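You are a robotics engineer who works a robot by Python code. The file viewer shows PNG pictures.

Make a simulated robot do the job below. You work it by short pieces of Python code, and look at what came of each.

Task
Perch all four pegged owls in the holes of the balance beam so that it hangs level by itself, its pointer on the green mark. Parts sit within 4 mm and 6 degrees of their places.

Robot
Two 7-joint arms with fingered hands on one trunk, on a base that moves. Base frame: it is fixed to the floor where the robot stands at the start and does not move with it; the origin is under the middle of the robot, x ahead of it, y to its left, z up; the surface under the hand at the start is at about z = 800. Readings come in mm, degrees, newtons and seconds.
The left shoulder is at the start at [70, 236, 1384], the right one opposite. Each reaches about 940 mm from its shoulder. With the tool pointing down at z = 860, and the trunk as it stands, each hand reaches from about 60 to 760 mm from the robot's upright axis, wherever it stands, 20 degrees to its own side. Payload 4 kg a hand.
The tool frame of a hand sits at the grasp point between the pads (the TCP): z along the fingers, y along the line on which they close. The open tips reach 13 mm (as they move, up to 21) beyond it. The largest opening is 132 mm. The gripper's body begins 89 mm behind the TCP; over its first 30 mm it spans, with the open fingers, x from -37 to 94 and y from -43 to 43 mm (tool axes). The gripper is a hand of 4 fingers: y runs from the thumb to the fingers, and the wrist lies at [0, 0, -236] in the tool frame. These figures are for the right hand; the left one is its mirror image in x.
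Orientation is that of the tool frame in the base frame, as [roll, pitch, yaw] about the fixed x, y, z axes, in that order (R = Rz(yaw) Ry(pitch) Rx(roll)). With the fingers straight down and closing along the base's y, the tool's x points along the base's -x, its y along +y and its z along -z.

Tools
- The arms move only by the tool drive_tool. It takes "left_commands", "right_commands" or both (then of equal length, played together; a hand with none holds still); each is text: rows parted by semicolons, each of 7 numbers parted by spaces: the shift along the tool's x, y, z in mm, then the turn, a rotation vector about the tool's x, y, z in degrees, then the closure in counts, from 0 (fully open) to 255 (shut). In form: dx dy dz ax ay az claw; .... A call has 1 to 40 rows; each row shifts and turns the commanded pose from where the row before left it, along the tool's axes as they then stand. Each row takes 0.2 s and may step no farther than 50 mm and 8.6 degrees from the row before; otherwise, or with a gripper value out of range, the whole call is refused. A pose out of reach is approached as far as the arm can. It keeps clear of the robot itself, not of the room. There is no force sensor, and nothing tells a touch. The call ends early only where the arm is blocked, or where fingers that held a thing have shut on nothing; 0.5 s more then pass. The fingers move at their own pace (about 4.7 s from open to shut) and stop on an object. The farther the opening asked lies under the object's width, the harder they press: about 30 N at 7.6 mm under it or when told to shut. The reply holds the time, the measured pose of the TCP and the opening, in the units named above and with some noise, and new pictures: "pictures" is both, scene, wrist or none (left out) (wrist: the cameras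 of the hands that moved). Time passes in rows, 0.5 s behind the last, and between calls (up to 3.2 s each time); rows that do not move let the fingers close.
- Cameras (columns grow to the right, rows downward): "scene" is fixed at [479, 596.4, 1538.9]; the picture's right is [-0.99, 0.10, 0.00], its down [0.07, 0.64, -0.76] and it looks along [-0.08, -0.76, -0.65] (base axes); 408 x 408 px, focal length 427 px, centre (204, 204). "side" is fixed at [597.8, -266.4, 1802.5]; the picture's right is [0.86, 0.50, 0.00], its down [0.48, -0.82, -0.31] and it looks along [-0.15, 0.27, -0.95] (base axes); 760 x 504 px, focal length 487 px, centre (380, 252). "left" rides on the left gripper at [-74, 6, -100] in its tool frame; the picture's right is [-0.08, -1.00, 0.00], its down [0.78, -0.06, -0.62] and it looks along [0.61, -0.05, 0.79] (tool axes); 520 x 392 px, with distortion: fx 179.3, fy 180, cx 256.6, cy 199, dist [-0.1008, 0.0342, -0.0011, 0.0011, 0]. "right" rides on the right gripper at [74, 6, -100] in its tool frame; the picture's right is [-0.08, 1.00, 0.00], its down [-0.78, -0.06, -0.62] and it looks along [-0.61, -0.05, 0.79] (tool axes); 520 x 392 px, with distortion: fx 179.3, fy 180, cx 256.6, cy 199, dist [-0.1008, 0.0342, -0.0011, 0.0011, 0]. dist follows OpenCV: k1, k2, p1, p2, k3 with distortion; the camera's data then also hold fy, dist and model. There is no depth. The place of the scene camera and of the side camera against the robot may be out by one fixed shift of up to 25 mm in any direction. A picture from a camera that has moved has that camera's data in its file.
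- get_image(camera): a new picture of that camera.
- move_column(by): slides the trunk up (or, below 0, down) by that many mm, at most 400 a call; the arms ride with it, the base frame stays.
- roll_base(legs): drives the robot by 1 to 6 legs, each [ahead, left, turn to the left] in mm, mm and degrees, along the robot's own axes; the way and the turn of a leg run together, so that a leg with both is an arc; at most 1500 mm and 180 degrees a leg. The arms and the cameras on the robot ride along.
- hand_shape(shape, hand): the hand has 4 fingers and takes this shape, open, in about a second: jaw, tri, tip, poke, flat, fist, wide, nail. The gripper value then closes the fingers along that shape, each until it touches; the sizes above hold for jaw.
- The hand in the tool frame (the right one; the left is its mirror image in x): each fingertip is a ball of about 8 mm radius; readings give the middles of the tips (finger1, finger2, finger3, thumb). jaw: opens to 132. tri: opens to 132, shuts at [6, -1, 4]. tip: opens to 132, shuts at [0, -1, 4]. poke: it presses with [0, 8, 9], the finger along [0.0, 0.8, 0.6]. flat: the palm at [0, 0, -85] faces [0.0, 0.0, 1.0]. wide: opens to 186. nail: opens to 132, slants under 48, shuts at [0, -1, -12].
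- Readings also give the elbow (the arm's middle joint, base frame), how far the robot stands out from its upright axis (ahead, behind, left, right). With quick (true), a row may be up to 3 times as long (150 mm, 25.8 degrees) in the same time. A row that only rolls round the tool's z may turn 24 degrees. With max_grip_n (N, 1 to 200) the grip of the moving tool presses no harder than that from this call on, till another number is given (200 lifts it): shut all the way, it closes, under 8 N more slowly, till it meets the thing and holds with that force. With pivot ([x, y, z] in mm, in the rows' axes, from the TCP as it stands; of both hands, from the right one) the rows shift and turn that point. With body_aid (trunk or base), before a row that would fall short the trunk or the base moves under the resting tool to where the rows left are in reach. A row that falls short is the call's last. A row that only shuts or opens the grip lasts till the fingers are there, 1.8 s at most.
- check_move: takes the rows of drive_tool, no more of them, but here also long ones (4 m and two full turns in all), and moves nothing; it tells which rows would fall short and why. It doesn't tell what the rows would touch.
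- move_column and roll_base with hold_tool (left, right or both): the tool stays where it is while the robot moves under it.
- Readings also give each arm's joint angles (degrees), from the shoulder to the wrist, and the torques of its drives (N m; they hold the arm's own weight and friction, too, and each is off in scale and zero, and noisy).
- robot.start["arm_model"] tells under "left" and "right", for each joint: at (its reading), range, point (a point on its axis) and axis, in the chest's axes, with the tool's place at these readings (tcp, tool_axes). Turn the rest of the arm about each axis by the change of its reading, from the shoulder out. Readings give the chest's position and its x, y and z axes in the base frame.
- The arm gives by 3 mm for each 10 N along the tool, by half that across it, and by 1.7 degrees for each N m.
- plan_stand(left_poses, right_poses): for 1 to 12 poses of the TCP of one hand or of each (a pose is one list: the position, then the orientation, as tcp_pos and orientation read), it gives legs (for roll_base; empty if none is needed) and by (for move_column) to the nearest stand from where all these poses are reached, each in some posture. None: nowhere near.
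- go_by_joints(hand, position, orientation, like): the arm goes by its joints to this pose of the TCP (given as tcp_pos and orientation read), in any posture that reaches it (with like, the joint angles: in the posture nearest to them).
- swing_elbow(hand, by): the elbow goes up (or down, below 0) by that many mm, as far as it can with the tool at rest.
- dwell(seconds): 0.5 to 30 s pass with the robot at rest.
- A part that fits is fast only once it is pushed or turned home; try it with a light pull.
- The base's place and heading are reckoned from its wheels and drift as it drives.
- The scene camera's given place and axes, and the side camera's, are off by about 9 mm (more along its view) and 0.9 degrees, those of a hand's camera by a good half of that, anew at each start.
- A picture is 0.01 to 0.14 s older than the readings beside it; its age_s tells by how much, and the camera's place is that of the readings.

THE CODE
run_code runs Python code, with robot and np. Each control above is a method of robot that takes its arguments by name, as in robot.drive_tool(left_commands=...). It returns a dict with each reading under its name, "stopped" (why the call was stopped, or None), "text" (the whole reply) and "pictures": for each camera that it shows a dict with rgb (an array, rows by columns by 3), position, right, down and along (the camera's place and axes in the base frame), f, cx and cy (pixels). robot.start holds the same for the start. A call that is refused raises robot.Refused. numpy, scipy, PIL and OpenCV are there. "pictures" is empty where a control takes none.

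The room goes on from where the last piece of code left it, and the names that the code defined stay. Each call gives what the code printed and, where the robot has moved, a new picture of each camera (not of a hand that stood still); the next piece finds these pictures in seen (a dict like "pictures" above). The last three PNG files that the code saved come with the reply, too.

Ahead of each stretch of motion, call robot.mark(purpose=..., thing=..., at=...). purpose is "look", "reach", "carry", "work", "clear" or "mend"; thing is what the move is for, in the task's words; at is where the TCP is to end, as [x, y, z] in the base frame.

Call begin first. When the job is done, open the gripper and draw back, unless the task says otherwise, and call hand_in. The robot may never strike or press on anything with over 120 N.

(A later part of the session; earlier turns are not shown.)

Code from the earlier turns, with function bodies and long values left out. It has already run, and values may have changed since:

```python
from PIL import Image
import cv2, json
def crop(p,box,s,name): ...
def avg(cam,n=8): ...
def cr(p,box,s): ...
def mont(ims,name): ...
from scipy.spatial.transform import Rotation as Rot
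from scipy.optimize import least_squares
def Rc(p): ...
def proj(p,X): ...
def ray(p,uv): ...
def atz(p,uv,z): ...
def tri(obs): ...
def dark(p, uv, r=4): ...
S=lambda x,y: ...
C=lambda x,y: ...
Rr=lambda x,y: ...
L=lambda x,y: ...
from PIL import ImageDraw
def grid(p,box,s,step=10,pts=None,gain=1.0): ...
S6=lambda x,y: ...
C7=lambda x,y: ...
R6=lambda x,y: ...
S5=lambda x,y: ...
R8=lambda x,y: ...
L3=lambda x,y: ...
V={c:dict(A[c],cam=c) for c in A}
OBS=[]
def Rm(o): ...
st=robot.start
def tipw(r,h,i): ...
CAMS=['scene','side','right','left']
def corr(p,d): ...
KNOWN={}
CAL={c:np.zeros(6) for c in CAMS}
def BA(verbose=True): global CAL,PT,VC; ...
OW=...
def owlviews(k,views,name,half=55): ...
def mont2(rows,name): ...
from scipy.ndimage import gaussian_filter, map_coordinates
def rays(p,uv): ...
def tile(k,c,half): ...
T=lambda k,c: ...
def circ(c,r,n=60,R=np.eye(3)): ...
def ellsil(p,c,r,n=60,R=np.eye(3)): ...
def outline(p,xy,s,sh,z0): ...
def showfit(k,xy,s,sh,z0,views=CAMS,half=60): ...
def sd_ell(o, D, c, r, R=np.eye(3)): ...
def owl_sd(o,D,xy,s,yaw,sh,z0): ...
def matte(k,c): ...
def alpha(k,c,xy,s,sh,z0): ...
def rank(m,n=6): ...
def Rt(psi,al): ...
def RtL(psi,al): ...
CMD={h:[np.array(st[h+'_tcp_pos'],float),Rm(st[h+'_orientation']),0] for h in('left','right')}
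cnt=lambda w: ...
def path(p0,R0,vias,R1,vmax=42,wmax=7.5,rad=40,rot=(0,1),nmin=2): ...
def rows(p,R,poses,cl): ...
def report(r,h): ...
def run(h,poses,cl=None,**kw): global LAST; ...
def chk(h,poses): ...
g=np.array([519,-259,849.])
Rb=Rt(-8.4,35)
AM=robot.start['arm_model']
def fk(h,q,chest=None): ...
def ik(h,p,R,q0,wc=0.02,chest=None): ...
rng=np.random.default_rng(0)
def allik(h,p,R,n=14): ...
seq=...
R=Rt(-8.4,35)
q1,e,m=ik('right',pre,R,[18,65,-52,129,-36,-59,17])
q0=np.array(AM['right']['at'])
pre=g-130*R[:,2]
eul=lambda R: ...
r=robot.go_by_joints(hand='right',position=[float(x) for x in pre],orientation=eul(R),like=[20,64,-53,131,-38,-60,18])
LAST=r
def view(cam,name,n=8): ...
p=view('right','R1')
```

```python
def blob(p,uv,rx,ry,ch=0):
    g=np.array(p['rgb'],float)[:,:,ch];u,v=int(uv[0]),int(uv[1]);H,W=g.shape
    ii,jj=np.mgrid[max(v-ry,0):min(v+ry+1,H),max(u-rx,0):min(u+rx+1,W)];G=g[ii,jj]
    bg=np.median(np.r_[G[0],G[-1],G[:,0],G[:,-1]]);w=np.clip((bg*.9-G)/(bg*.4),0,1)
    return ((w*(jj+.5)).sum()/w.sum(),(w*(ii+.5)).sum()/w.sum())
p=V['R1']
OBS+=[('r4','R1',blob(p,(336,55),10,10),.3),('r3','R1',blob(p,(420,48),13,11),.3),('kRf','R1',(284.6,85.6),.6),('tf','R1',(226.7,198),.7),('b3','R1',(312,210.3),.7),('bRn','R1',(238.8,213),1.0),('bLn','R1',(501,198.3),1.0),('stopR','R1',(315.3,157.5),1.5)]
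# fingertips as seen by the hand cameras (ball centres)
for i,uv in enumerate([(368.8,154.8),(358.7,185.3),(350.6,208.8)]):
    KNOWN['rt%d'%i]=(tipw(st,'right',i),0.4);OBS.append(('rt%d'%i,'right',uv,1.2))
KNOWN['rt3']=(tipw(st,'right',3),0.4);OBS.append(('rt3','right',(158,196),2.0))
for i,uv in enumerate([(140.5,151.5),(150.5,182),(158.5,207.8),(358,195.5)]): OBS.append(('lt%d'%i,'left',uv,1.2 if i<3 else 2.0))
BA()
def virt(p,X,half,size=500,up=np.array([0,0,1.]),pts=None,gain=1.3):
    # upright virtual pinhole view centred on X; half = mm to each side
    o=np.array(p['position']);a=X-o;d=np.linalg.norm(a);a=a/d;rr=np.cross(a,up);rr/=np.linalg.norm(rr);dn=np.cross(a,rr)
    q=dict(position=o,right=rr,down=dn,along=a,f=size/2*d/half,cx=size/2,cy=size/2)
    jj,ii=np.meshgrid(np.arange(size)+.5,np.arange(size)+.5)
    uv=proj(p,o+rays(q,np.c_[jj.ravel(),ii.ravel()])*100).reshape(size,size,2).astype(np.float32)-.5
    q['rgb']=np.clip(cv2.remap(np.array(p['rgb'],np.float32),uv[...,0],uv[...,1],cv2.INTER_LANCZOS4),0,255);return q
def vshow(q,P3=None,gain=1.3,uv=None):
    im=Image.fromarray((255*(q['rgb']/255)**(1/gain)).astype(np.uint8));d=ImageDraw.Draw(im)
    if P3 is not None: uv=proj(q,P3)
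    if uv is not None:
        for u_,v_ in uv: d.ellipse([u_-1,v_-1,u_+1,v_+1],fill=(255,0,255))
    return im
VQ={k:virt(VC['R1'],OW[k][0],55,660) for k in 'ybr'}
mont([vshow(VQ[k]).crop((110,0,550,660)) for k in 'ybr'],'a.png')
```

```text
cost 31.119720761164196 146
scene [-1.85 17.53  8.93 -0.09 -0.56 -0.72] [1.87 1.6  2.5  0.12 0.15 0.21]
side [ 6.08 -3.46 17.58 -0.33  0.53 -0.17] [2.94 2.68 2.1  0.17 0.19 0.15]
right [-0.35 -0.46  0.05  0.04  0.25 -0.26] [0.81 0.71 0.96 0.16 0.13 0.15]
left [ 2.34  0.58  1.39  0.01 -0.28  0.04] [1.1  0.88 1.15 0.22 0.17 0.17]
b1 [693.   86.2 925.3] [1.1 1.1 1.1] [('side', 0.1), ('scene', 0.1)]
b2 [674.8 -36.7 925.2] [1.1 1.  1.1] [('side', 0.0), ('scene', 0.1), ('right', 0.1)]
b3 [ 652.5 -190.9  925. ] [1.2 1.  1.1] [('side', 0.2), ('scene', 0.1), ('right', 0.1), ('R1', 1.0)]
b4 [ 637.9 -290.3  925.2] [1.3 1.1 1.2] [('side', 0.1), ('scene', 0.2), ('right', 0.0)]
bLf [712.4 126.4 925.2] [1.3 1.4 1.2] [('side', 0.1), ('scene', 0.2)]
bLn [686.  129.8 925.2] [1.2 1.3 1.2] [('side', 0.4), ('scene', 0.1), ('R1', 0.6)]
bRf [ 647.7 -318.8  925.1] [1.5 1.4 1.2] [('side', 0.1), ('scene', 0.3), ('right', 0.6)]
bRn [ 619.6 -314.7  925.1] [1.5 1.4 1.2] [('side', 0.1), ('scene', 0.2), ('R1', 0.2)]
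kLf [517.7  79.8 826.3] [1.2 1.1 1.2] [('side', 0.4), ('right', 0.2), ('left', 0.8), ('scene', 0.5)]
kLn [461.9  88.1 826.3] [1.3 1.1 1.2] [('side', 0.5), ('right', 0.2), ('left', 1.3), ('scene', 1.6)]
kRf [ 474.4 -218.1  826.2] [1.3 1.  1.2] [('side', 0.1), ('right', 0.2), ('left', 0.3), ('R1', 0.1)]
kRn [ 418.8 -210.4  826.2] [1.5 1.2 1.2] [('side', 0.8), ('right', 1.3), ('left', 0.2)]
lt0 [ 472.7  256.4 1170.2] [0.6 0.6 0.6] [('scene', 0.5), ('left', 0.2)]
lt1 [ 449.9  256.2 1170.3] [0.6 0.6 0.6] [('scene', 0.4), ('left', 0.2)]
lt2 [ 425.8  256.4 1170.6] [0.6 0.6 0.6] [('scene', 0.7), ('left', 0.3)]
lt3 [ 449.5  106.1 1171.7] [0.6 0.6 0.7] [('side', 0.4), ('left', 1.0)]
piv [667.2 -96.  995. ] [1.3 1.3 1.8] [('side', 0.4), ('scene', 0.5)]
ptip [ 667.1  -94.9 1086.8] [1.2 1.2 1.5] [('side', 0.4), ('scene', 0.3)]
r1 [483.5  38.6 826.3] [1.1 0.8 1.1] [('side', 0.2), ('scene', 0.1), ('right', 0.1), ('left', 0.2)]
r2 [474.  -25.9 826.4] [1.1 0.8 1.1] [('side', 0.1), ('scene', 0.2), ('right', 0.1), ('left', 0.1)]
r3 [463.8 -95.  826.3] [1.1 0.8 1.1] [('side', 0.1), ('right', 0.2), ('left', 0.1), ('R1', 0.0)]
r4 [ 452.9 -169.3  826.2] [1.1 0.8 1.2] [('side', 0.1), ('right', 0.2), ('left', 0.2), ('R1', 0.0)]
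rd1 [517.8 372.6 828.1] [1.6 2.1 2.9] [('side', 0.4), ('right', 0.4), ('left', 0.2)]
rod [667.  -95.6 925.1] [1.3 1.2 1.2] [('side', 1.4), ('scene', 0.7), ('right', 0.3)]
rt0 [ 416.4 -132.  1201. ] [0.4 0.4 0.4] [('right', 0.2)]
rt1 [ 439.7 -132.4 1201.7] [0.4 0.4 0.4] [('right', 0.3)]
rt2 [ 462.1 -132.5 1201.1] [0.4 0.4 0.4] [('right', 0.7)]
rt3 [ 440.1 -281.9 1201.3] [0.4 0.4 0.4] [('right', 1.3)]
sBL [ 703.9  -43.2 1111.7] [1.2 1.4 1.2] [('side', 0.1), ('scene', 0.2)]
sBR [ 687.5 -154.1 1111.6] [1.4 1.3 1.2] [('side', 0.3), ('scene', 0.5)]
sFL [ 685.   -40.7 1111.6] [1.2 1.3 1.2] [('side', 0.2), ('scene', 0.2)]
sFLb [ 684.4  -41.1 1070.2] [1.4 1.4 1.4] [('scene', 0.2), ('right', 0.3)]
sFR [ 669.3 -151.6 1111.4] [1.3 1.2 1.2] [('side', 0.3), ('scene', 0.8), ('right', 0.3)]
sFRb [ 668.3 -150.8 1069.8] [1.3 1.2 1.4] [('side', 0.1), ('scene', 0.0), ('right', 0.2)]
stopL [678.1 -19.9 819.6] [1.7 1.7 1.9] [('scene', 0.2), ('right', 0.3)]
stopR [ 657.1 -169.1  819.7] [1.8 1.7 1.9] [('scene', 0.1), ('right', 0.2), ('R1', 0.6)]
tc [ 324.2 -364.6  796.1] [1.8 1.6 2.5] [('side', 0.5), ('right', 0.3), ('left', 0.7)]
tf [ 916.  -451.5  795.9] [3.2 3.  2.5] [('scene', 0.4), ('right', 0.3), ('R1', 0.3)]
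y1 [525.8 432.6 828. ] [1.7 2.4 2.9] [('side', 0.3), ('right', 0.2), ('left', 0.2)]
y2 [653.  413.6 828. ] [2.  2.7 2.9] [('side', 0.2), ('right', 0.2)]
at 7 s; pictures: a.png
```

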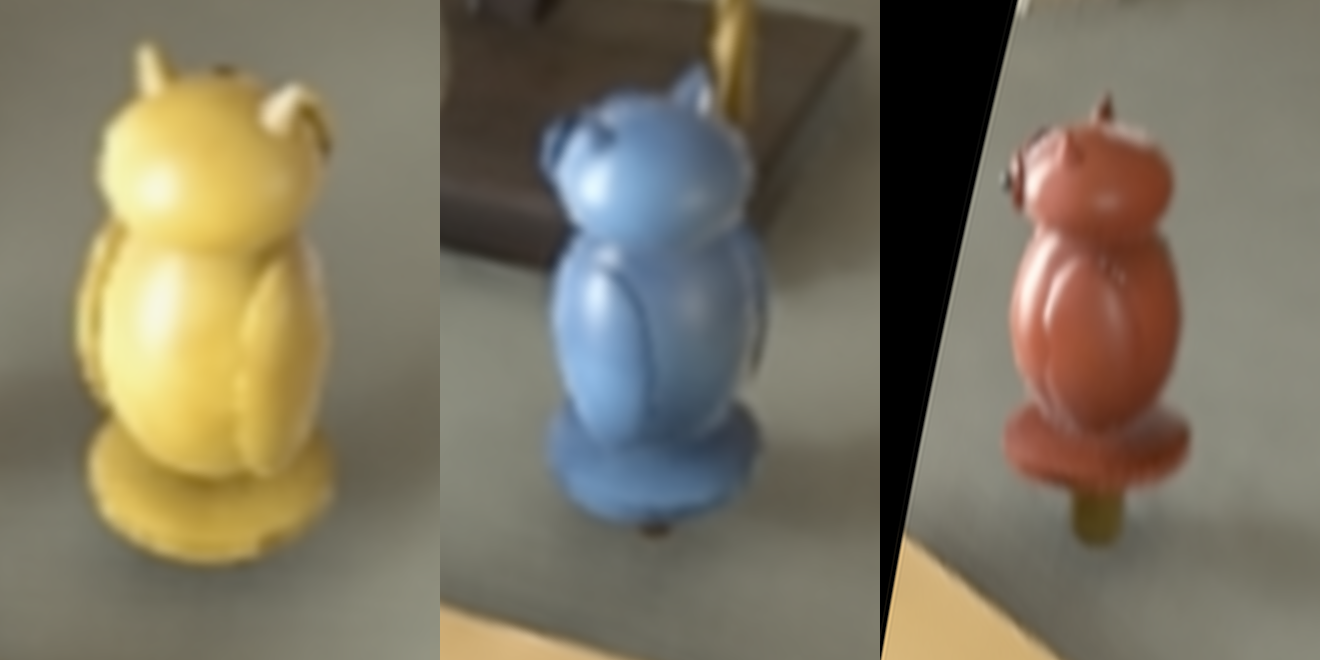

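```python
# owl frame: origin at the centre of the disc's underside, z up, x facing; s = body radius
SH=dict(rd=1.15,td=4.0,hb=1.5,zb=1.4,rhx=.85,rhy=.97,hh=.72,zh=3.05,wx=-.1,wy=.88,wz=1.4,wa=.55,wb=.28,wc=1.1,L=18.,rp=4.)
def parts(s,S_):
    td=S_['td'];E=[([0,0,td+S_['zb']*s],[s,s,S_['hb']*s]),([0,0,td+S_['zh']*s],[S_['rhx']*s,S_['rhy']*s,S_['hh']*s])]
    for sg in(1,-1): E.append(([S_['wx']*s,sg*S_['wy']*s,td+S_['wz']*s],[S_['wa']*s,S_['wb']*s,S_['wc']*s]))
    return [(np.array(c),np.array(r)) for c,r in E]
def contour(p,c,R,s,S_,n=48):
    out=[circ(c,S_['rd']*s,n,R),circ(c+R[:,2]*S_['td'],S_['rd']*s,n,R)]
    for cc,r in parts(s,S_): out.append(ellsil(p,c+R@cc,r,n,R))
    return np.array(out)
def outer(p,c,R,s,S_,n=48):
    Cn=contour(p,c,R,s,S_,n);o=np.array(p['position']);D=Cn.reshape(-1,3)-o;D/=np.linalg.norm(D,axis=1)[:,None]
    E=[(np.zeros(3),[S_['rd']*s]*2+[.01]),(np.array([0,0,S_['td']]),[S_['rd']*s]*2+[.01])]+parts(s,S_)
    sd=np.array([sd_ell(o,D,c+R@cc,r,R) for cc,r in E]).reshape(len(E),len(E),n)
    for i in range(len(E)): sd[i,i]=9
    return Cn,sd.min(0)>0.2
def edges(p,c,R,s,S_,rng_=2.5,n=48,excl=None):
    Cn,m=outer(p,c,R,s,S_,n);uv=proj(p,Cn.reshape(-1,3)).reshape(len(Cn),n,2)
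    t=np.roll(uv,-1,1)-np.roll(uv,1,1);N=np.stack([t[...,1],-t[...,0]],-1);N/=np.linalg.norm(N,axis=-1)[...,None]
    N*=np.sign(((uv-uv.mean(1,keepdims=True))*N).sum(-1))[...,None]
    ts=np.arange(-rng_,rng_+.01,.1);Q=uv[:,:,None,:]+N[:,:,None,:]*ts[:,None]
    if 'spl' not in p:
        from scipy.ndimage import spline_filter
        p['spl']=[spline_filter(np.array(p['rgb'],float)[...,i]) for i in range(3)]
    smp=lambda Q:np.stack([map_coordinates(p['spl'][i],[Q[...,1]-.5,Q[...,0]-.5],prefilter=False,mode='nearest') for i in range(3)],-1)
    gr=np.linalg.norm(smp(Q+N[:,:,None,:]*.6)-smp(Q-N[:,:,None,:]*.6),axis=-1)
    j=(gr*np.exp(-.5*(ts/rng_/1.2)**2)).argmax(-1)
    for a in range(j.shape[0]):
        for b in range(n):
            while 0<j[a,b]<len(ts)-1 and max(gr[a,b,j[a,b]-1],gr[a,b,j[a,b]+1])>gr[a,b,j[a,b]]: j[a,b]+=1 if gr[a,b,j[a,b]+1]>gr[a,b,j[a,b]-1] else -1
    gm=np.take_along_axis(gr,j[...,None],-1)[...,0];E=uv+N*ts[j][...,None]
    w=m*(j>0)*(j<len(ts)-1)*np.clip(gm/30,0,1)
    if excl is not None: w=w*~excl(E)
    return E,N,w
Rz=lambda a:Rot.from_euler('z',a,degrees=True).as_matrix()
OP={'y':[519.5,-258,19,-48],'b':[534.8,-177.3,16.4,42],'r':[559,19,14.1,130],'w':[449.5,214.5,11.9,140]};Z0=815.
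def fitall(views,free,its=4):
    global Z0
    for it in range(its):
        ED={(k,v):edges(VC[v],np.r_[OP[k][:2],Z0],Rz(OP[k][3]),OP[k][2],SH,1.5 if v in CAMS else 2.5) for k in views for v in views[k]}
        ks=list(views)
        x0=np.r_[np.concatenate([OP[k] for k in ks]),[SH[f] for f in free],Z0]
        def res(x):
            S_=dict(SH);S_.update(zip(free,x[4*len(ks):-1]));r=[]
            for (k,v),(E,N,w) in ED.items():
                a=x[4*ks.index(k):][:4];uv=proj(VC[v],contour(VC[v],np.r_[a[:2],x[-1]],Rz(a[3]),a[2],S_).reshape(-1,3)).reshape(E.shape)
                r.append((((uv-E)*N).sum(-1)*w)[w>0])
            r.append((x-x0)[4*len(ks):-1]*np.array([1 if f=='td' else 8 for f in free]));r.append((x-x0)[3:4*len(ks):4]*.3)
            return np.concatenate(r)
        s=least_squares(res,x0,loss='cauchy',f_scale=.35,max_nfev=20);x=s.x
        for i,k in enumerate(ks): OP[k]=x[4*i:4*i+4]
        SH.update(zip(free,x[4*len(ks):-1]));Z0=x[-1]
    print({k:np.round(OP[k],2) for k in OP},{k:round(float(v),2) for k,v in SH.items()},Z0)
    for e in(3,2.7): print(e,{k:round(float(OP[k][2]/OP['y'][2])**e,3) for k in OP},[(a,float(b)) for a,b in rank({k:OP[k][2]**e for k in OP})])
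u=(PT['b1']-PT['b4']);u/=np.linalg.norm(u);mid=np.mean([PT[n] for n in['bLn','bLf','bRn','bRf']],0)
arms=np.array([(PT[n]-mid)@u for n in['b1','b2','b3','b4']]);print(arms)
VW={'y':CAMS+['R1'],'b':CAMS+['R1'],'r':CAMS+['R1'],'w':CAMS}
fitall(VW,['rd','td','hb','zb','rhx','rhy','hh','zh','wx','wy','wz','wa','wc'],6)
def showowl(p,c,R,s,half=55,size=660,crop=True,extra=None):
    q=virt(p,c+R[:,2]*1.5*s,half,size);Cn,m=outer(p,c,R,s,SH);P3=np.r_[Cn[m],circ(c-R[:,2]*SH['L'],SH['rp'],12,R)]
    if extra is not None: P3=np.r_[P3,extra]
    im=vshow(q,P3);return im.crop((size//6,0,size*5//6,size)) if crop else im
mont2([[showowl(VC['R1'],np.r_[OP[k][:2],Z0],Rz(OP[k][3]),OP[k][2]) for k in 'ybr'],[showowl(VC[v],np.r_[OP['w'][:2],Z0],Rz(OP['w'][3]),OP['w'][2],45,495) for v in CAMS]],'a.png')
```

```text
[ 182.44598264   58.21992966  -97.58644451 -198.02705708]
{'y': array([ 519.32, -257.66,   19.28,  -44.65]), 'b': array([ 535.55, -177.13,   16.86,   48.96]), 'r': array([558.87,  18.86,  14.15, 110.83]), 'w': array([449.92, 214.02,  12.05, 138.33])} {'rd': 1.11, 'td': 3.08, 'hb': 1.41, 'zb': 1.46, 'rhx': 0.87, 'rhy': 0.88, 'hh': 0.66, 'zh': 3.14, 'wx': -0.13, 'wy': 0.78, 'wz': 1.48, 'wa': 0.6, 'wb': 0.28, 'wc': 1.05, 'L': 18.0, 'rp': 4.0} 818.4486791999578
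3 {'y': 1.0, 'b': 0.669, 'r': 0.395, 'w': 0.244} [('bryw', -0.3), ('rybw', 7.2), ('ywrb', 11.1), ('rywb', -11.3), ('rbyw', -15.1), ('bwyr', -17.1)]
2.7 {'y': 1.0, 'b': 0.697, 'r': 0.434, 'w': 0.281} [('bryw', -0.3), ('rybw', 5.7), ('ywrb', 7.7), ('rywb', -11.6), ('rbyw', -13.9), ('bwyr', -16.6)]
at 7 s; pictures: a.png
```

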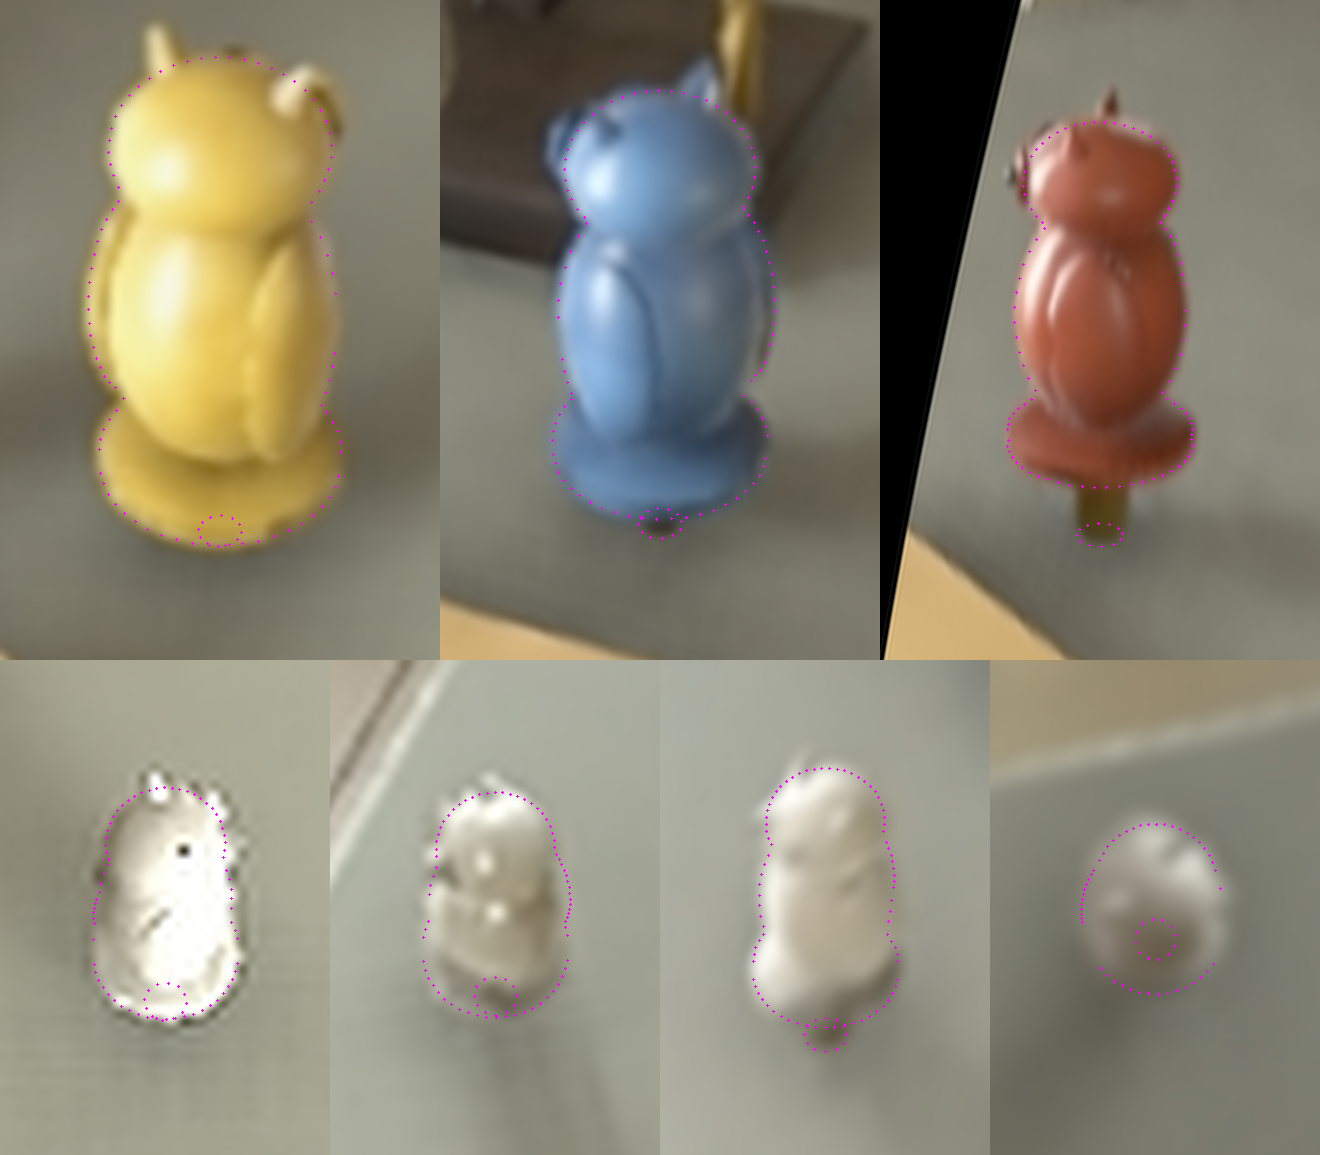

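```python
def bodyc(k): return np.r_[OP[k][:2],Z0+SH['td']+SH['zb']*OP[k][2]]
GT=np.array([0,-1,7.])
Rg=Rt(20,40);g=bodyc('y')-Rg@GT;print(g)
robot.mark(purpose='reach',thing='yellow owl',at=[float(x) for x in g])
ps=path(*CMD['right'][:2],[g-45*Rg[:,2]],Rg,nmin=11)
r=run('right',ps,cnt(58))
p=view('right','R2')
def tips(p,r,h='right'): return np.concatenate([ellsil(p,tipw(r,h,i),[8,8,8],30) for i in range(4)])
k='y'
mont([showowl(p,np.r_[OP[k][:2],Z0],Rz(OP[k][3]),OP[k][2],80,1000,False,tips(p,r))],'a.png')
```

```text
[ 514.75064789 -258.26422771  854.95873088]
t 9.3 stop None right [488.6, -268.7, 888.7] err [ 1.  -0.5 -0.7] [-0.03  0.09  0.  ] w 58.9 
 tips [[23.3, 36.6, 5.2], [-0.2, 36.8, 4.1], [-22.7, 36.9, 4.9], [0.3, -38.8, 2.7]] 
 q [20.2, 69.6, -64.0, 116.8, -9.7, -33.3, -17.5] tq [10.59, 9.43, 7.26, 4.55, 1.35, 0.06, 0.0] elbow [135.5, -553.2, 1251.2] chest [4.3, -0.8, 1383.2]
at 9 s; pictures: scene, right, side, a.png
```

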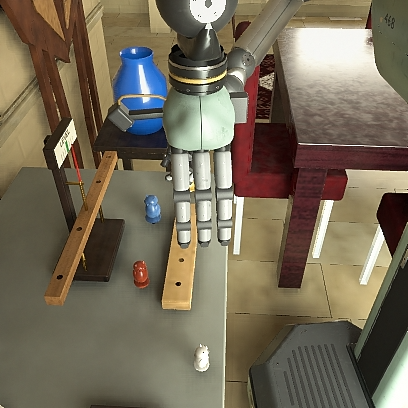

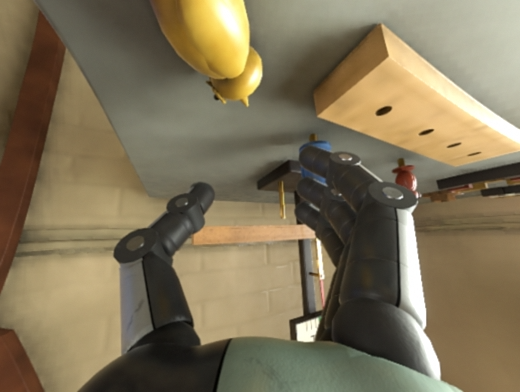

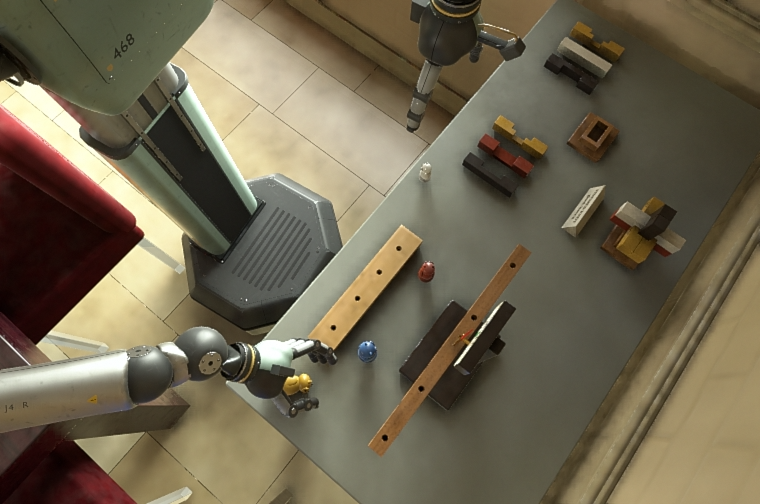

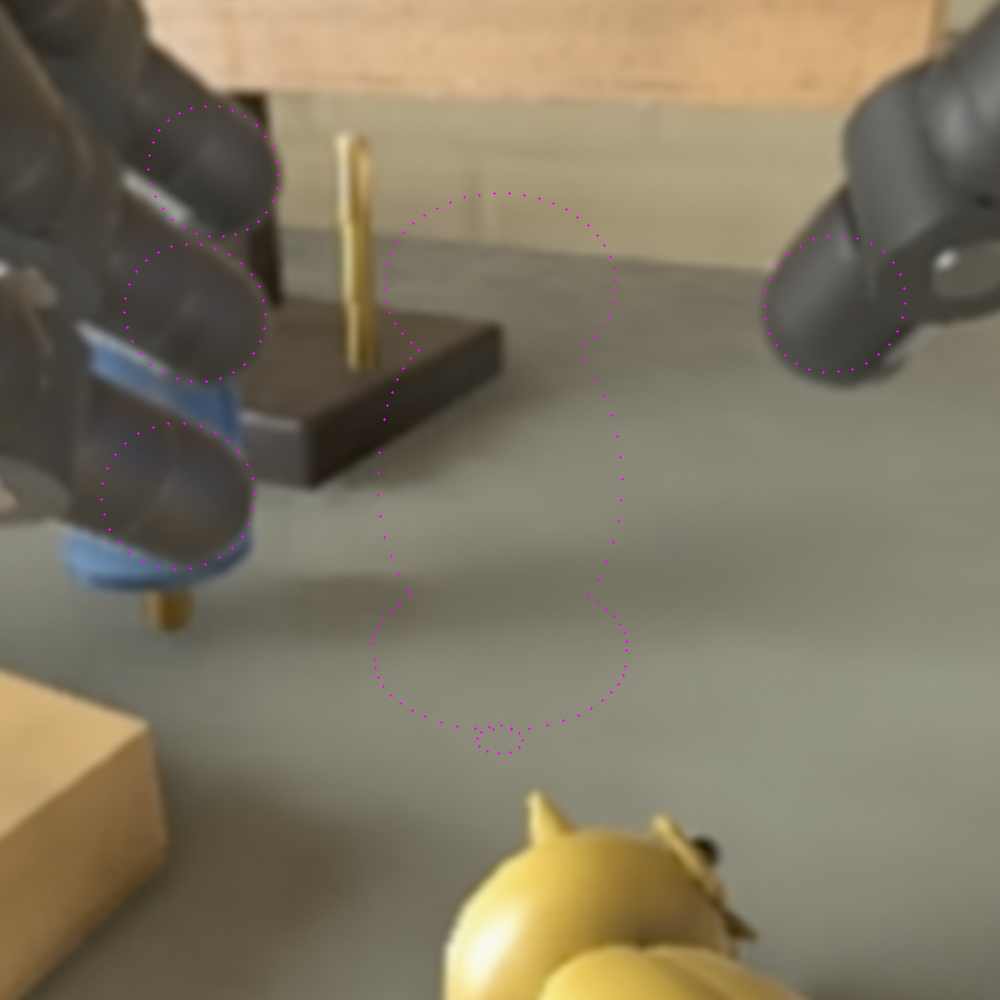

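```python
p=view('right','R2b');s_=view('side','S2');c_=view('scene','C2')
print(np.abs(V['R2b']['rgb']-V['R2']['rgb']).mean(), r['text'])
grid(p,(100,0,420,200),4,20,gain=1.2).save('a.png')
mont([grid(s_,(220,320,390,440),6,20,gain=1.3),grid(c_,(135,140,240,240),6,20,gain=1.3)],'b.png')
```

```text
1.4179168301936158 clock: 9.3
left_tcp_pos: [450.3, 182.7, 1174.2]
left_orientation: [-180.0, -0.2, -179.9]
left_width: 132.0
left_shape: jaw
left_fingertips: [[-23.5, 74.2, 5.2], [-0.9, 74.1, 5.2], [23.5, 74.1, 4.9], [0.0, -76.1, 3.8]]
left_joint angles: [120.1, 40.6, -107.6, 120.9, -80.6, 20.6, -101.4]
left_joint torques: [10.95, -1.54, 9.75, -2.84, -0.01, 0.08, -0.05]
left_elbow: [316.8, 439.1, 1514.8]
right_tcp_pos: [488.6, -268.7, 888.7]
right_orientation: [180.0, 39.9, -160.0]
right_width: 58.9
right_shape: jaw
right_fingertips: [[23.3, 36.6, 5.2], [-0.2, 36.8, 4.1], [-22.7, 36.9, 4.9], [0.3, -38.8, 2.7]]
right_joint angles: [20.2, 69.6, -64.0, 116.8, -9.7, -33.3, -17.5]
right_joint torques: [10.59, 9.43, 7.26, 4.55, 1.35, 0.06, 0.0]
right_elbow: [135.5, -553.2, 1251.2]
right joints allow a turn about the tool's z of: [250.0, -160.0]
trunk travel left (down, up): [-864.0, 76.0]
robot x, y, heading: [-2.8, -0.1, -0.2]
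stands out: [550.0, 288.0, 513.0, 629.0]
chest position: [4.3, -0.8, 1383.2]
chest axes: [[1.0, 0.0, -0.0027], [0.0, 1.0, 0.0007], [0.0027, -0.0007, 1.0]]
at 9 s; pictures: a.png, b.png
```

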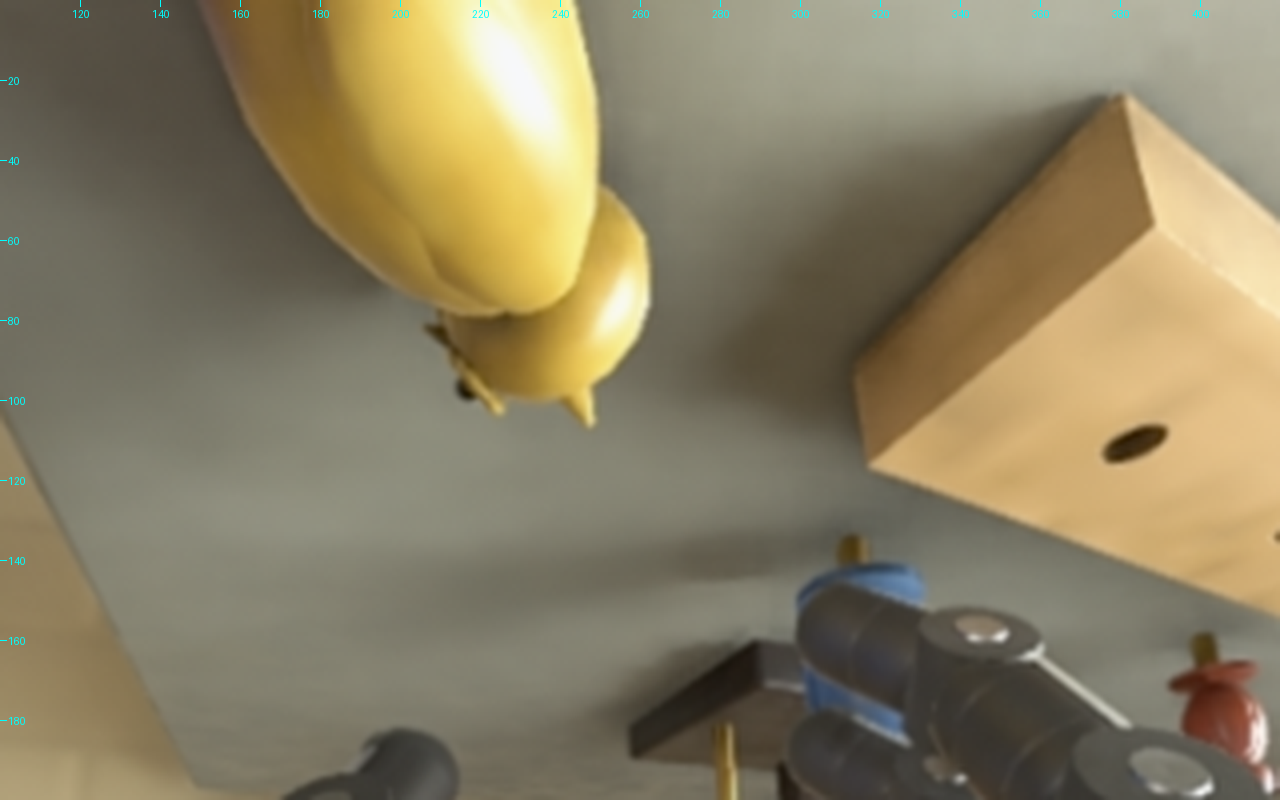

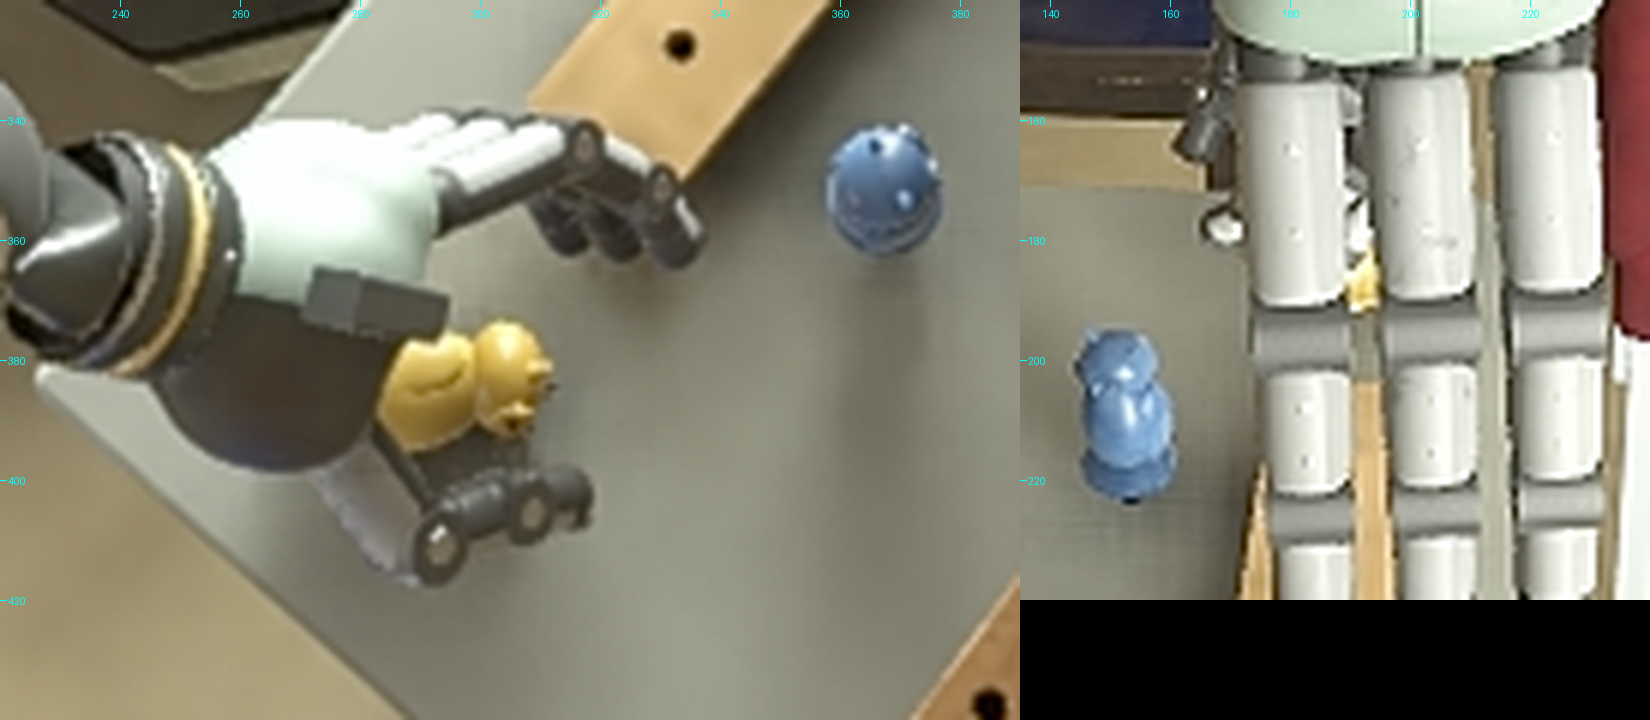

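```python
p=V['R2']
OBS+=[('r4','R2',blob(p,(384,111),12,9),.3),('r3','R2',blob(p,(426,132),11,6),.4),('r2','R2',blob(p,(453,145),10,4),.5),('kRf','R2',(317,116.7),.7),('tf','R2',(149.5,196.5),.9)]
BA(False);print(CAL['right'].round(2),PT['b3'].round(1),PT['r4'].round(1),[(o[0],(proj(VC['R2'],PT[o[0]])[0]-o[2]).round(1)) for o in OBS if o[1]=='R2'])
fitall(VW,['rd','td','hb','zb','rhx','rhy','hh','zh','wx','wy','wz','wa','wc'],2)
S2=lambda x,y:(220+x/6,320+y/6)
hd,e=tri([(VC['S2'],S2(508,378)),(VC['R2'],(236,70))]);print(hd,e)
bc=atz(VC['S2'],S2(423,392),820);print(bc)
def frame(ax,face):
    z=ax/np.linalg.norm(ax);x=face-z*(face@z);x/=np.linalg.norm(x);return np.c_[x,np.cross(z,x),z]
def fitpose(k,views,c,R,its=5,pri=(10,10),excl={},rng0=3.):
    s=OP[k][2];hb=SH['td']+SH['zb']*s;b0=c+R[:,2]*hb;R0=R;x=np.zeros(6)
    def pose(x): R_=Rot.from_rotvec(np.radians(x[3:])).as_matrix()@R0;return b0+x[:3]-R_[:,2]*hb,R_
    for it in range(its):
        c,R=pose(x)
        ED={v:edges(VC[v],c,R,s,SH,1.5 if V[v]['cam'] in('scene','side') else (rng0 if it<its-2 else 2.),excl=excl.get(v)) for v in views}
        def res(x):
            c,R=pose(x);r=[]
            for v,(E,N,w) in ED.items():
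                uv=proj(VC[v],contour(VC[v],c,R,s,SH).reshape(-1,3)).reshape(E.shape);r.append((((uv-E)*N).sum(-1)*w)[w>0])
            return np.r_[np.concatenate(r),x[:3]/pri[0],x[3:]/pri[1]]
        so=least_squares(res,x,loss='cauchy',f_scale=.5,max_nfev=25);x=so.x
    c,R=pose(x);print('fit',k,'d',x.round(1),'body',(c+R[:,2]*hb).round(1),'axis',R[:,2].round(3),'med',np.median(abs(so.fun)).round(2),len(so.fun));return c,R
Ry=frame(hd-bc,np.array([.6,-.75,.3]));cy=bc-Ry[:,2]*31.2
cy,Ry=fitpose('y',['R2','S2'],cy,Ry,7,excl={'R2':lambda E:E[...,1]<3,'S2':lambda E:E[...,0]<288},rng0=6)
mont([showowl(VC[v],cy,Ry,OP['y'][2],65,700,False) for v in('R2','S2')],'a.png')
```

```text
[-0.04 -0.55  0.37 -0.1   0.28 -0.32] [ 653.9 -190.6  925. ] [ 454.4 -169.3  825.4] [('r4', array([0.1, 0. ])), ('r3', array([0.1, 0. ])), ('r2', array([-0. ,  0.1])), ('kRf', array([-0.1, -0.1])), ('tf', array([-0.2,  0.1]))]
{'y': array([ 520.84, -257.74,   19.24,  -44.47]), 'b': array([ 537.03, -177.04,   16.85,   49.19]), 'r': array([560.04,  19.11,  14.14, 111.23]), 'w': array([450.79, 214.25,  12.02, 137.93])} {'rd': 1.11, 'td': 3.02, 'hb': 1.41, 'zb': 1.46, 'rhx': 0.87, 'rhy': 0.88, 'hh': 0.66, 'zh': 3.15, 'wx': -0.12, 'wy': 0.79, 'wz': 1.48, 'wa': 0.61, 'wb': 0.28, 'wc': 1.06, 'L': 18.0, 'rp': 4.0} 818.0805213765523
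3 {'y': 1.0, 'b': 0.672, 'r': 0.397, 'w': 0.244} [('bryw', -0.1), ('rybw', 7.3), ('ywrb', 10.7), ('rywb', -11.3), ('rbyw', -14.8), ('bwyr', -17.1)]
2.7 {'y': 1.0, 'b': 0.699, 'r': 0.435, 'w': 0.281} [('bryw', -0.1), ('rybw', 5.7), ('ywrb', 7.4), ('rywb', -11.7), ('rbyw', -13.7), ('bwyr', -16.5)]
[ 461.18895638 -286.85166805  814.06749679] [0.0, 0.0]
[ 441.00094222 -303.94866664  820.        ]
fit y d [-6.1 -2.3 -0.2  1.  -8.7 -2.4] body [ 434.9 -306.3  819.9] axis [ 0.794  0.601 -0.092] med 0.21 98
at 9 s; pictures: a.png
```

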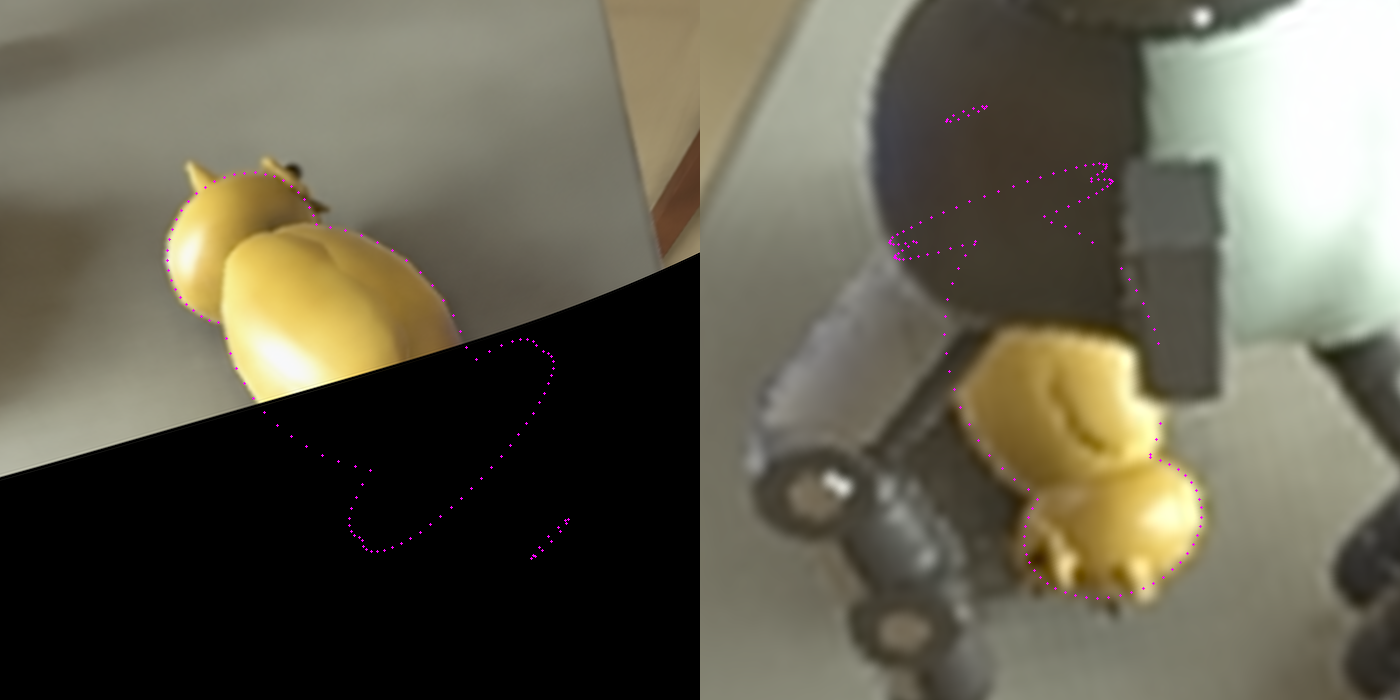

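```python
GT=np.array([0,-1,3.5]);by=cy+Ry[:,2]*31.1
Rg=Rt(37,-28);g=by+[0,0,2.5]-Rg@GT;print(g)
Rp=Rt(10,67)
for p_,R_ in[(g-60*Rg[:,2],Rg),(g,Rg),(PT['b3']+[0,0,60],Rp),(PT['b3']+[0,0,30],Rp),(PT['b3']+[0,0,30],Rt(25,67))]: print(p_.round(0));allik('right',p_,R_,5)
ps=path(*CMD['right'][:2],[g-60*Rg[:,2]],Rg,wmax=6.5)
chk('right',ps+[(g,Rg),(g+[0,0,100],Rg),(PT['b3']+[-30,0,90],Rt(25,67)),(PT['b3']+[0,0,30],Rt(25,67))])
for p_,R_ in ps: print(p_.round(0),[(p_+R_@t).round(0) for t in([23,37,5],[-23,37,5],[94,0,-89],[-23,75,-35])])
```

```text
[ 435.57405013 -304.54390872  825.44508864]
[ 458. -288.  878.]
[ 436. -305.  825.]
   [ 86. -23. 143.  80.  31.  32.  80.] 0 [ 395. -117. 1337.]
   [  79.   22. -130.   71.  -72.   11.   14.] 12 [ 392. -341. 1301.]
[ 654. -191.  985.]
   [ 15.  42. -48. 105.  15. -35. -46.] 39 [ 164. -451. 1128.]
[ 654. -191.  955.]
   [ 15.  40. -49. 100.  17. -31. -47.] 44 [ 161. -441. 1119.]
[ 654. -191.  955.]
   [ 16.  46. -44.  97.  -1. -15. -42.] 47 [ 163. -468. 1142.]
every row is in reach
right fingertips at the last pose, as now bent (base frame): [[634.0, -159.0, 932.0], [643.0, -155.0, 953.0], [651.0, -151.0, 975.0], [673.0, -225.0, 954.0]]
[ 487. -269.  889.] [array([ 460., -239.,  871.]), array([ 494., -227.,  899.]), array([ 366., -314.,  901.]), array([ 457., -199.,  930.])]
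[ 485. -270.  888.] [array([ 456., -242.,  871.]), array([ 492., -227.,  896.]), array([ 366., -316.,  910.]), array([ 457., -200.,  929.])]
[ 482. -272.  887.] [array([ 451., -245.,  871.]), array([ 489., -229.,  893.]), array([ 367., -319.,  923.]), array([ 456., -200.,  927.])]
[ 479. -273.  886.] [array([ 447., -248.,  872.]), array([ 485., -230.,  889.]), array([ 370., -322.,  935.]), array([ 456., -200.,  925.])]
[ 477. -275.  885.] [array([ 442., -252.,  873.]), array([ 482., -232.,  885.]), array([ 373., -323.,  947.]), array([ 455., -201.,  922.])]
[ 474. -277.  884.] [array([ 438., -255.,  874.]), array([ 478., -233.,  881.]), array([ 378., -324.,  957.]), array([ 454., -201.,  919.])]
[ 471. -279.  883.] [array([ 434., -258.,  876.]), array([ 474., -235.,  878.]), array([ 384., -324.,  967.]), array([ 452., -202.,  916.])]
[ 469. -281.  882.] [array([ 430., -261.,  877.]), array([ 469., -237.,  875.]), array([ 391., -323.,  977.]), array([ 451., -202.,  913.])]
[ 466. -282.  881.] [array([ 426., -264.,  879.]), array([ 465., -240.,  871.]), array([ 398., -321.,  985.]), array([ 449., -203.,  910.])]
[ 464. -284.  880.] [array([ 423., -267.,  881.]), array([ 460., -242.,  868.]), array([ 407., -319.,  991.]), array([ 447., -204.,  906.])]
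[ 461. -286.  879.] [array([ 420., -269.,  883.]), array([ 455., -244.,  866.]), array([ 415., -316.,  997.]), array([ 445., -205.,  902.])]
[ 459. -287.  879.] [array([ 419., -271.,  884.]), array([ 452., -246.,  864.]), array([ 422., -314., 1000.]), array([ 443., -205.,  900.])]
[ 458. -288.  878.] [array([ 418., -272.,  885.]), array([ 450., -247.,  863.]), array([ 425., -312., 1001.]), array([ 442., -206.,  899.])]
at 9 s; pictures: scene, side
```

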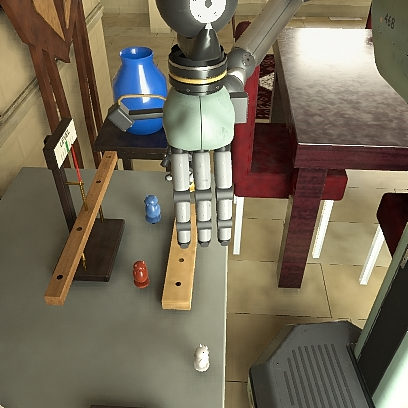

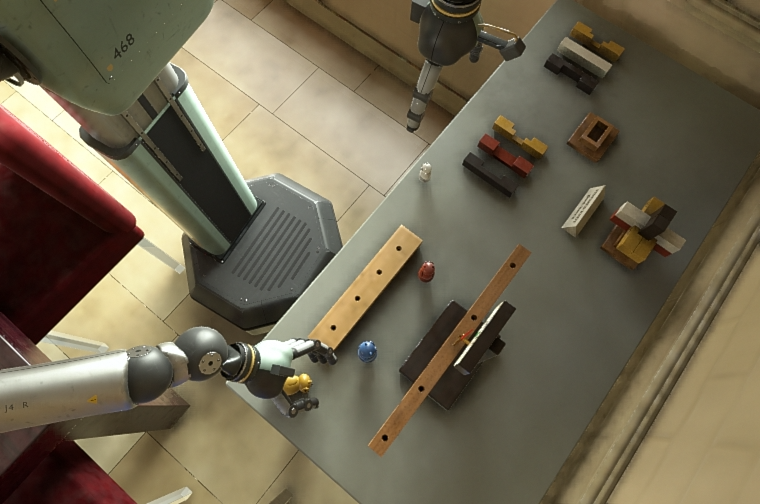

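```python
Rg=Rt(37,-25);g=by+[0,0,2.5]-Rg@GT
robot.mark(purpose='mend',thing='yellow owl',at=[float(x) for x in g])
r=run('right',path(*CMD['right'][:2],[g-55*Rg[:,2]],Rg,wmax=5.5))
p=view('right','R3');view('side','S3');view('scene','C3')
mont([showowl(VC[v],cy,Ry,OP['y'][2],70,750,False,tips(VC[v],r)) for v in('R3','S3')],'a.png')
```

```text
t 12.8 stop None right [453.7, -290.1, 875.9] err [-0.3  0.6  0.5] [ 0.27 -0.05  0.02] w 58.3 
 tips [[23.3, 36.6, 5.2], [-0.2, 36.8, 4.1], [-22.7, 36.9, 4.9], [0.3, -38.8, 2.7]] 
 q [78.2, 28.8, -113.2, 76.7, -83.6, 1.6, 12.4] tq [23.5, -1.14, 6.89, 0.17, -0.84, 0.11, 0.02] elbow [376.3, -376.7, 1307.9] chest [5.1, -0.2, 1384.9]
at 13 s; pictures: scene, right, side, a.png
```

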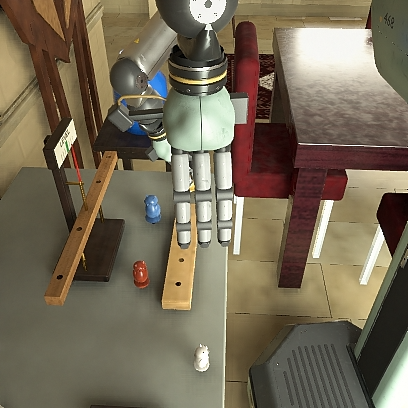

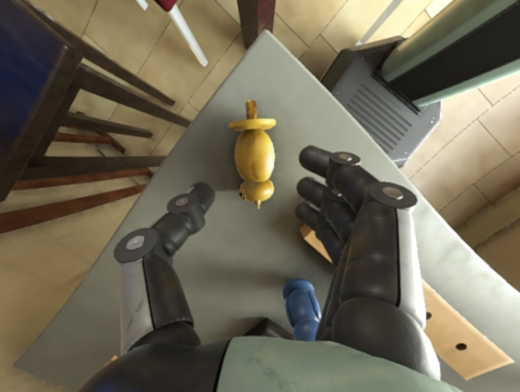

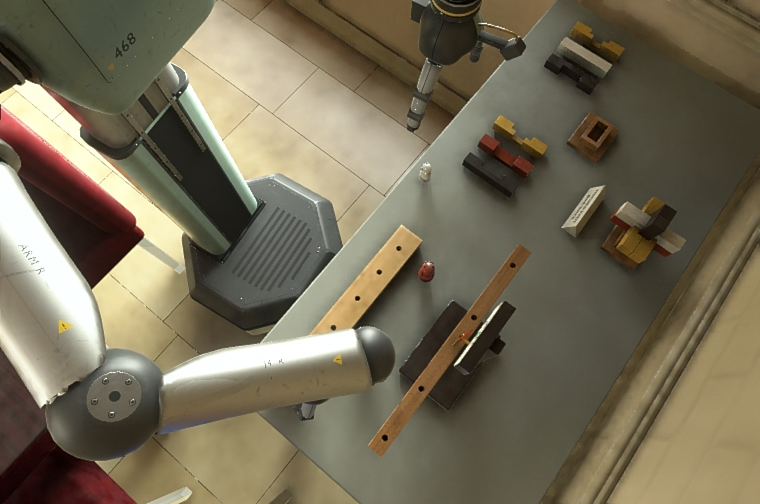

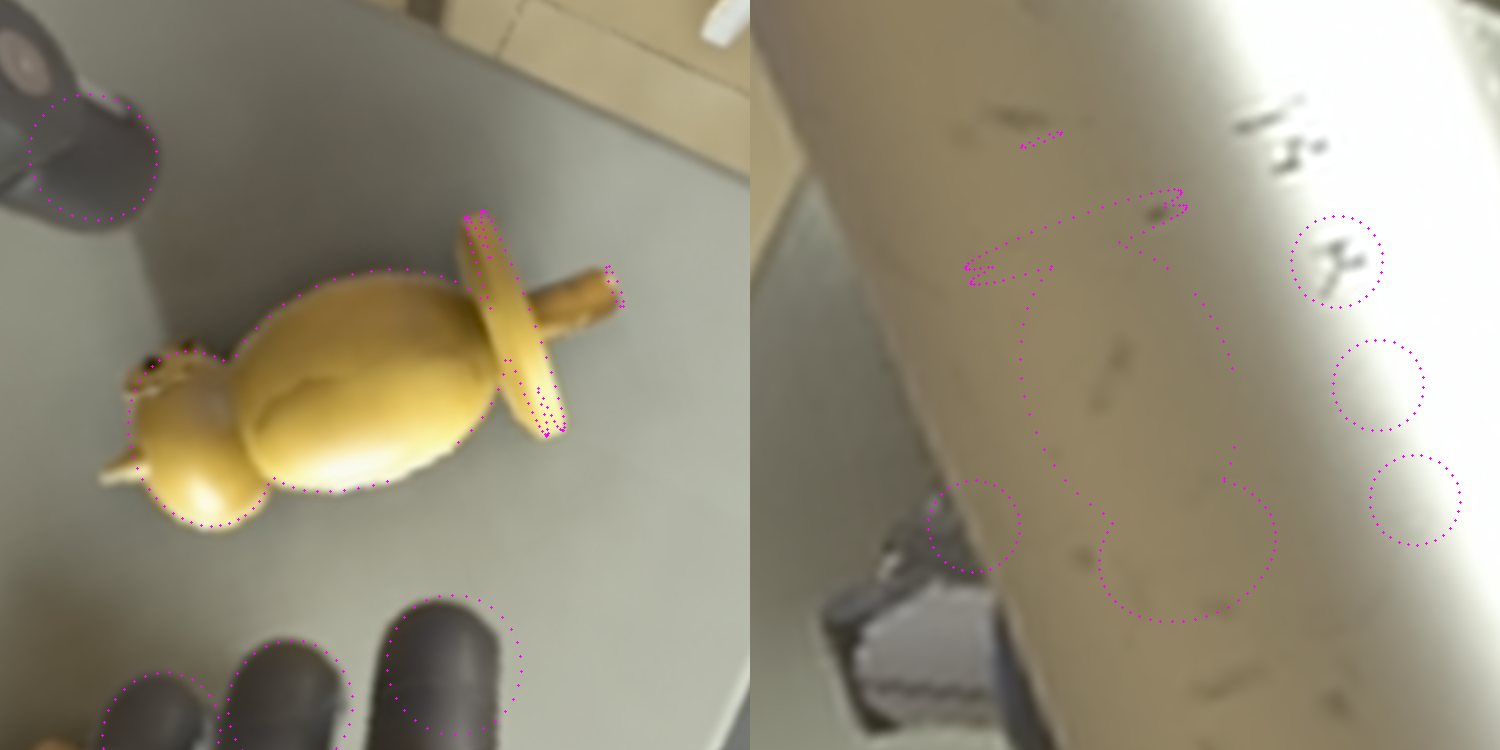

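```python
SH['td']=4.0;SH['zb']-=0.06;SH['zh']-=0.06;SH['wz']-=0.06
cy,Ry=fitpose('y',['R2','S2','R3'],cy,Ry,5,excl={'R2':lambda E:E[...,1]<3,'S2':lambda E:E[...,0]<288})
GT=np.array([0,-.6,3.5]);by=cy+Ry[:,2]*(SH['td']+SH['zb']*OP['y'][2]+1.5)
g=by+[0,0,2.0]-Rg@GT;print(g,(g+Rg@[-23,27,5]))
ps=path(*CMD['right'][:2],[g],Rg,vmax=14);chk('right',ps)
```

```text
fit y d [ 0.2  0.2 -0.8  1.3 -0.9  0. ] body [ 434.9 -306.3  819.1] axis [ 0.795  0.603 -0.065] med 0.29 225
[ 436.95563784 -303.99012486  824.16348569] [ 435.66666284 -271.15377443  809.91172673]
every row is in reach
right fingertips at the last pose, as now bent (base frame): [[397.0, -288.0, 829.0], [413.0, -276.0, 820.0], [430.0, -263.0, 810.0], [460.0, -336.0, 821.0]]
at 13 s; pictures: scene, side
```

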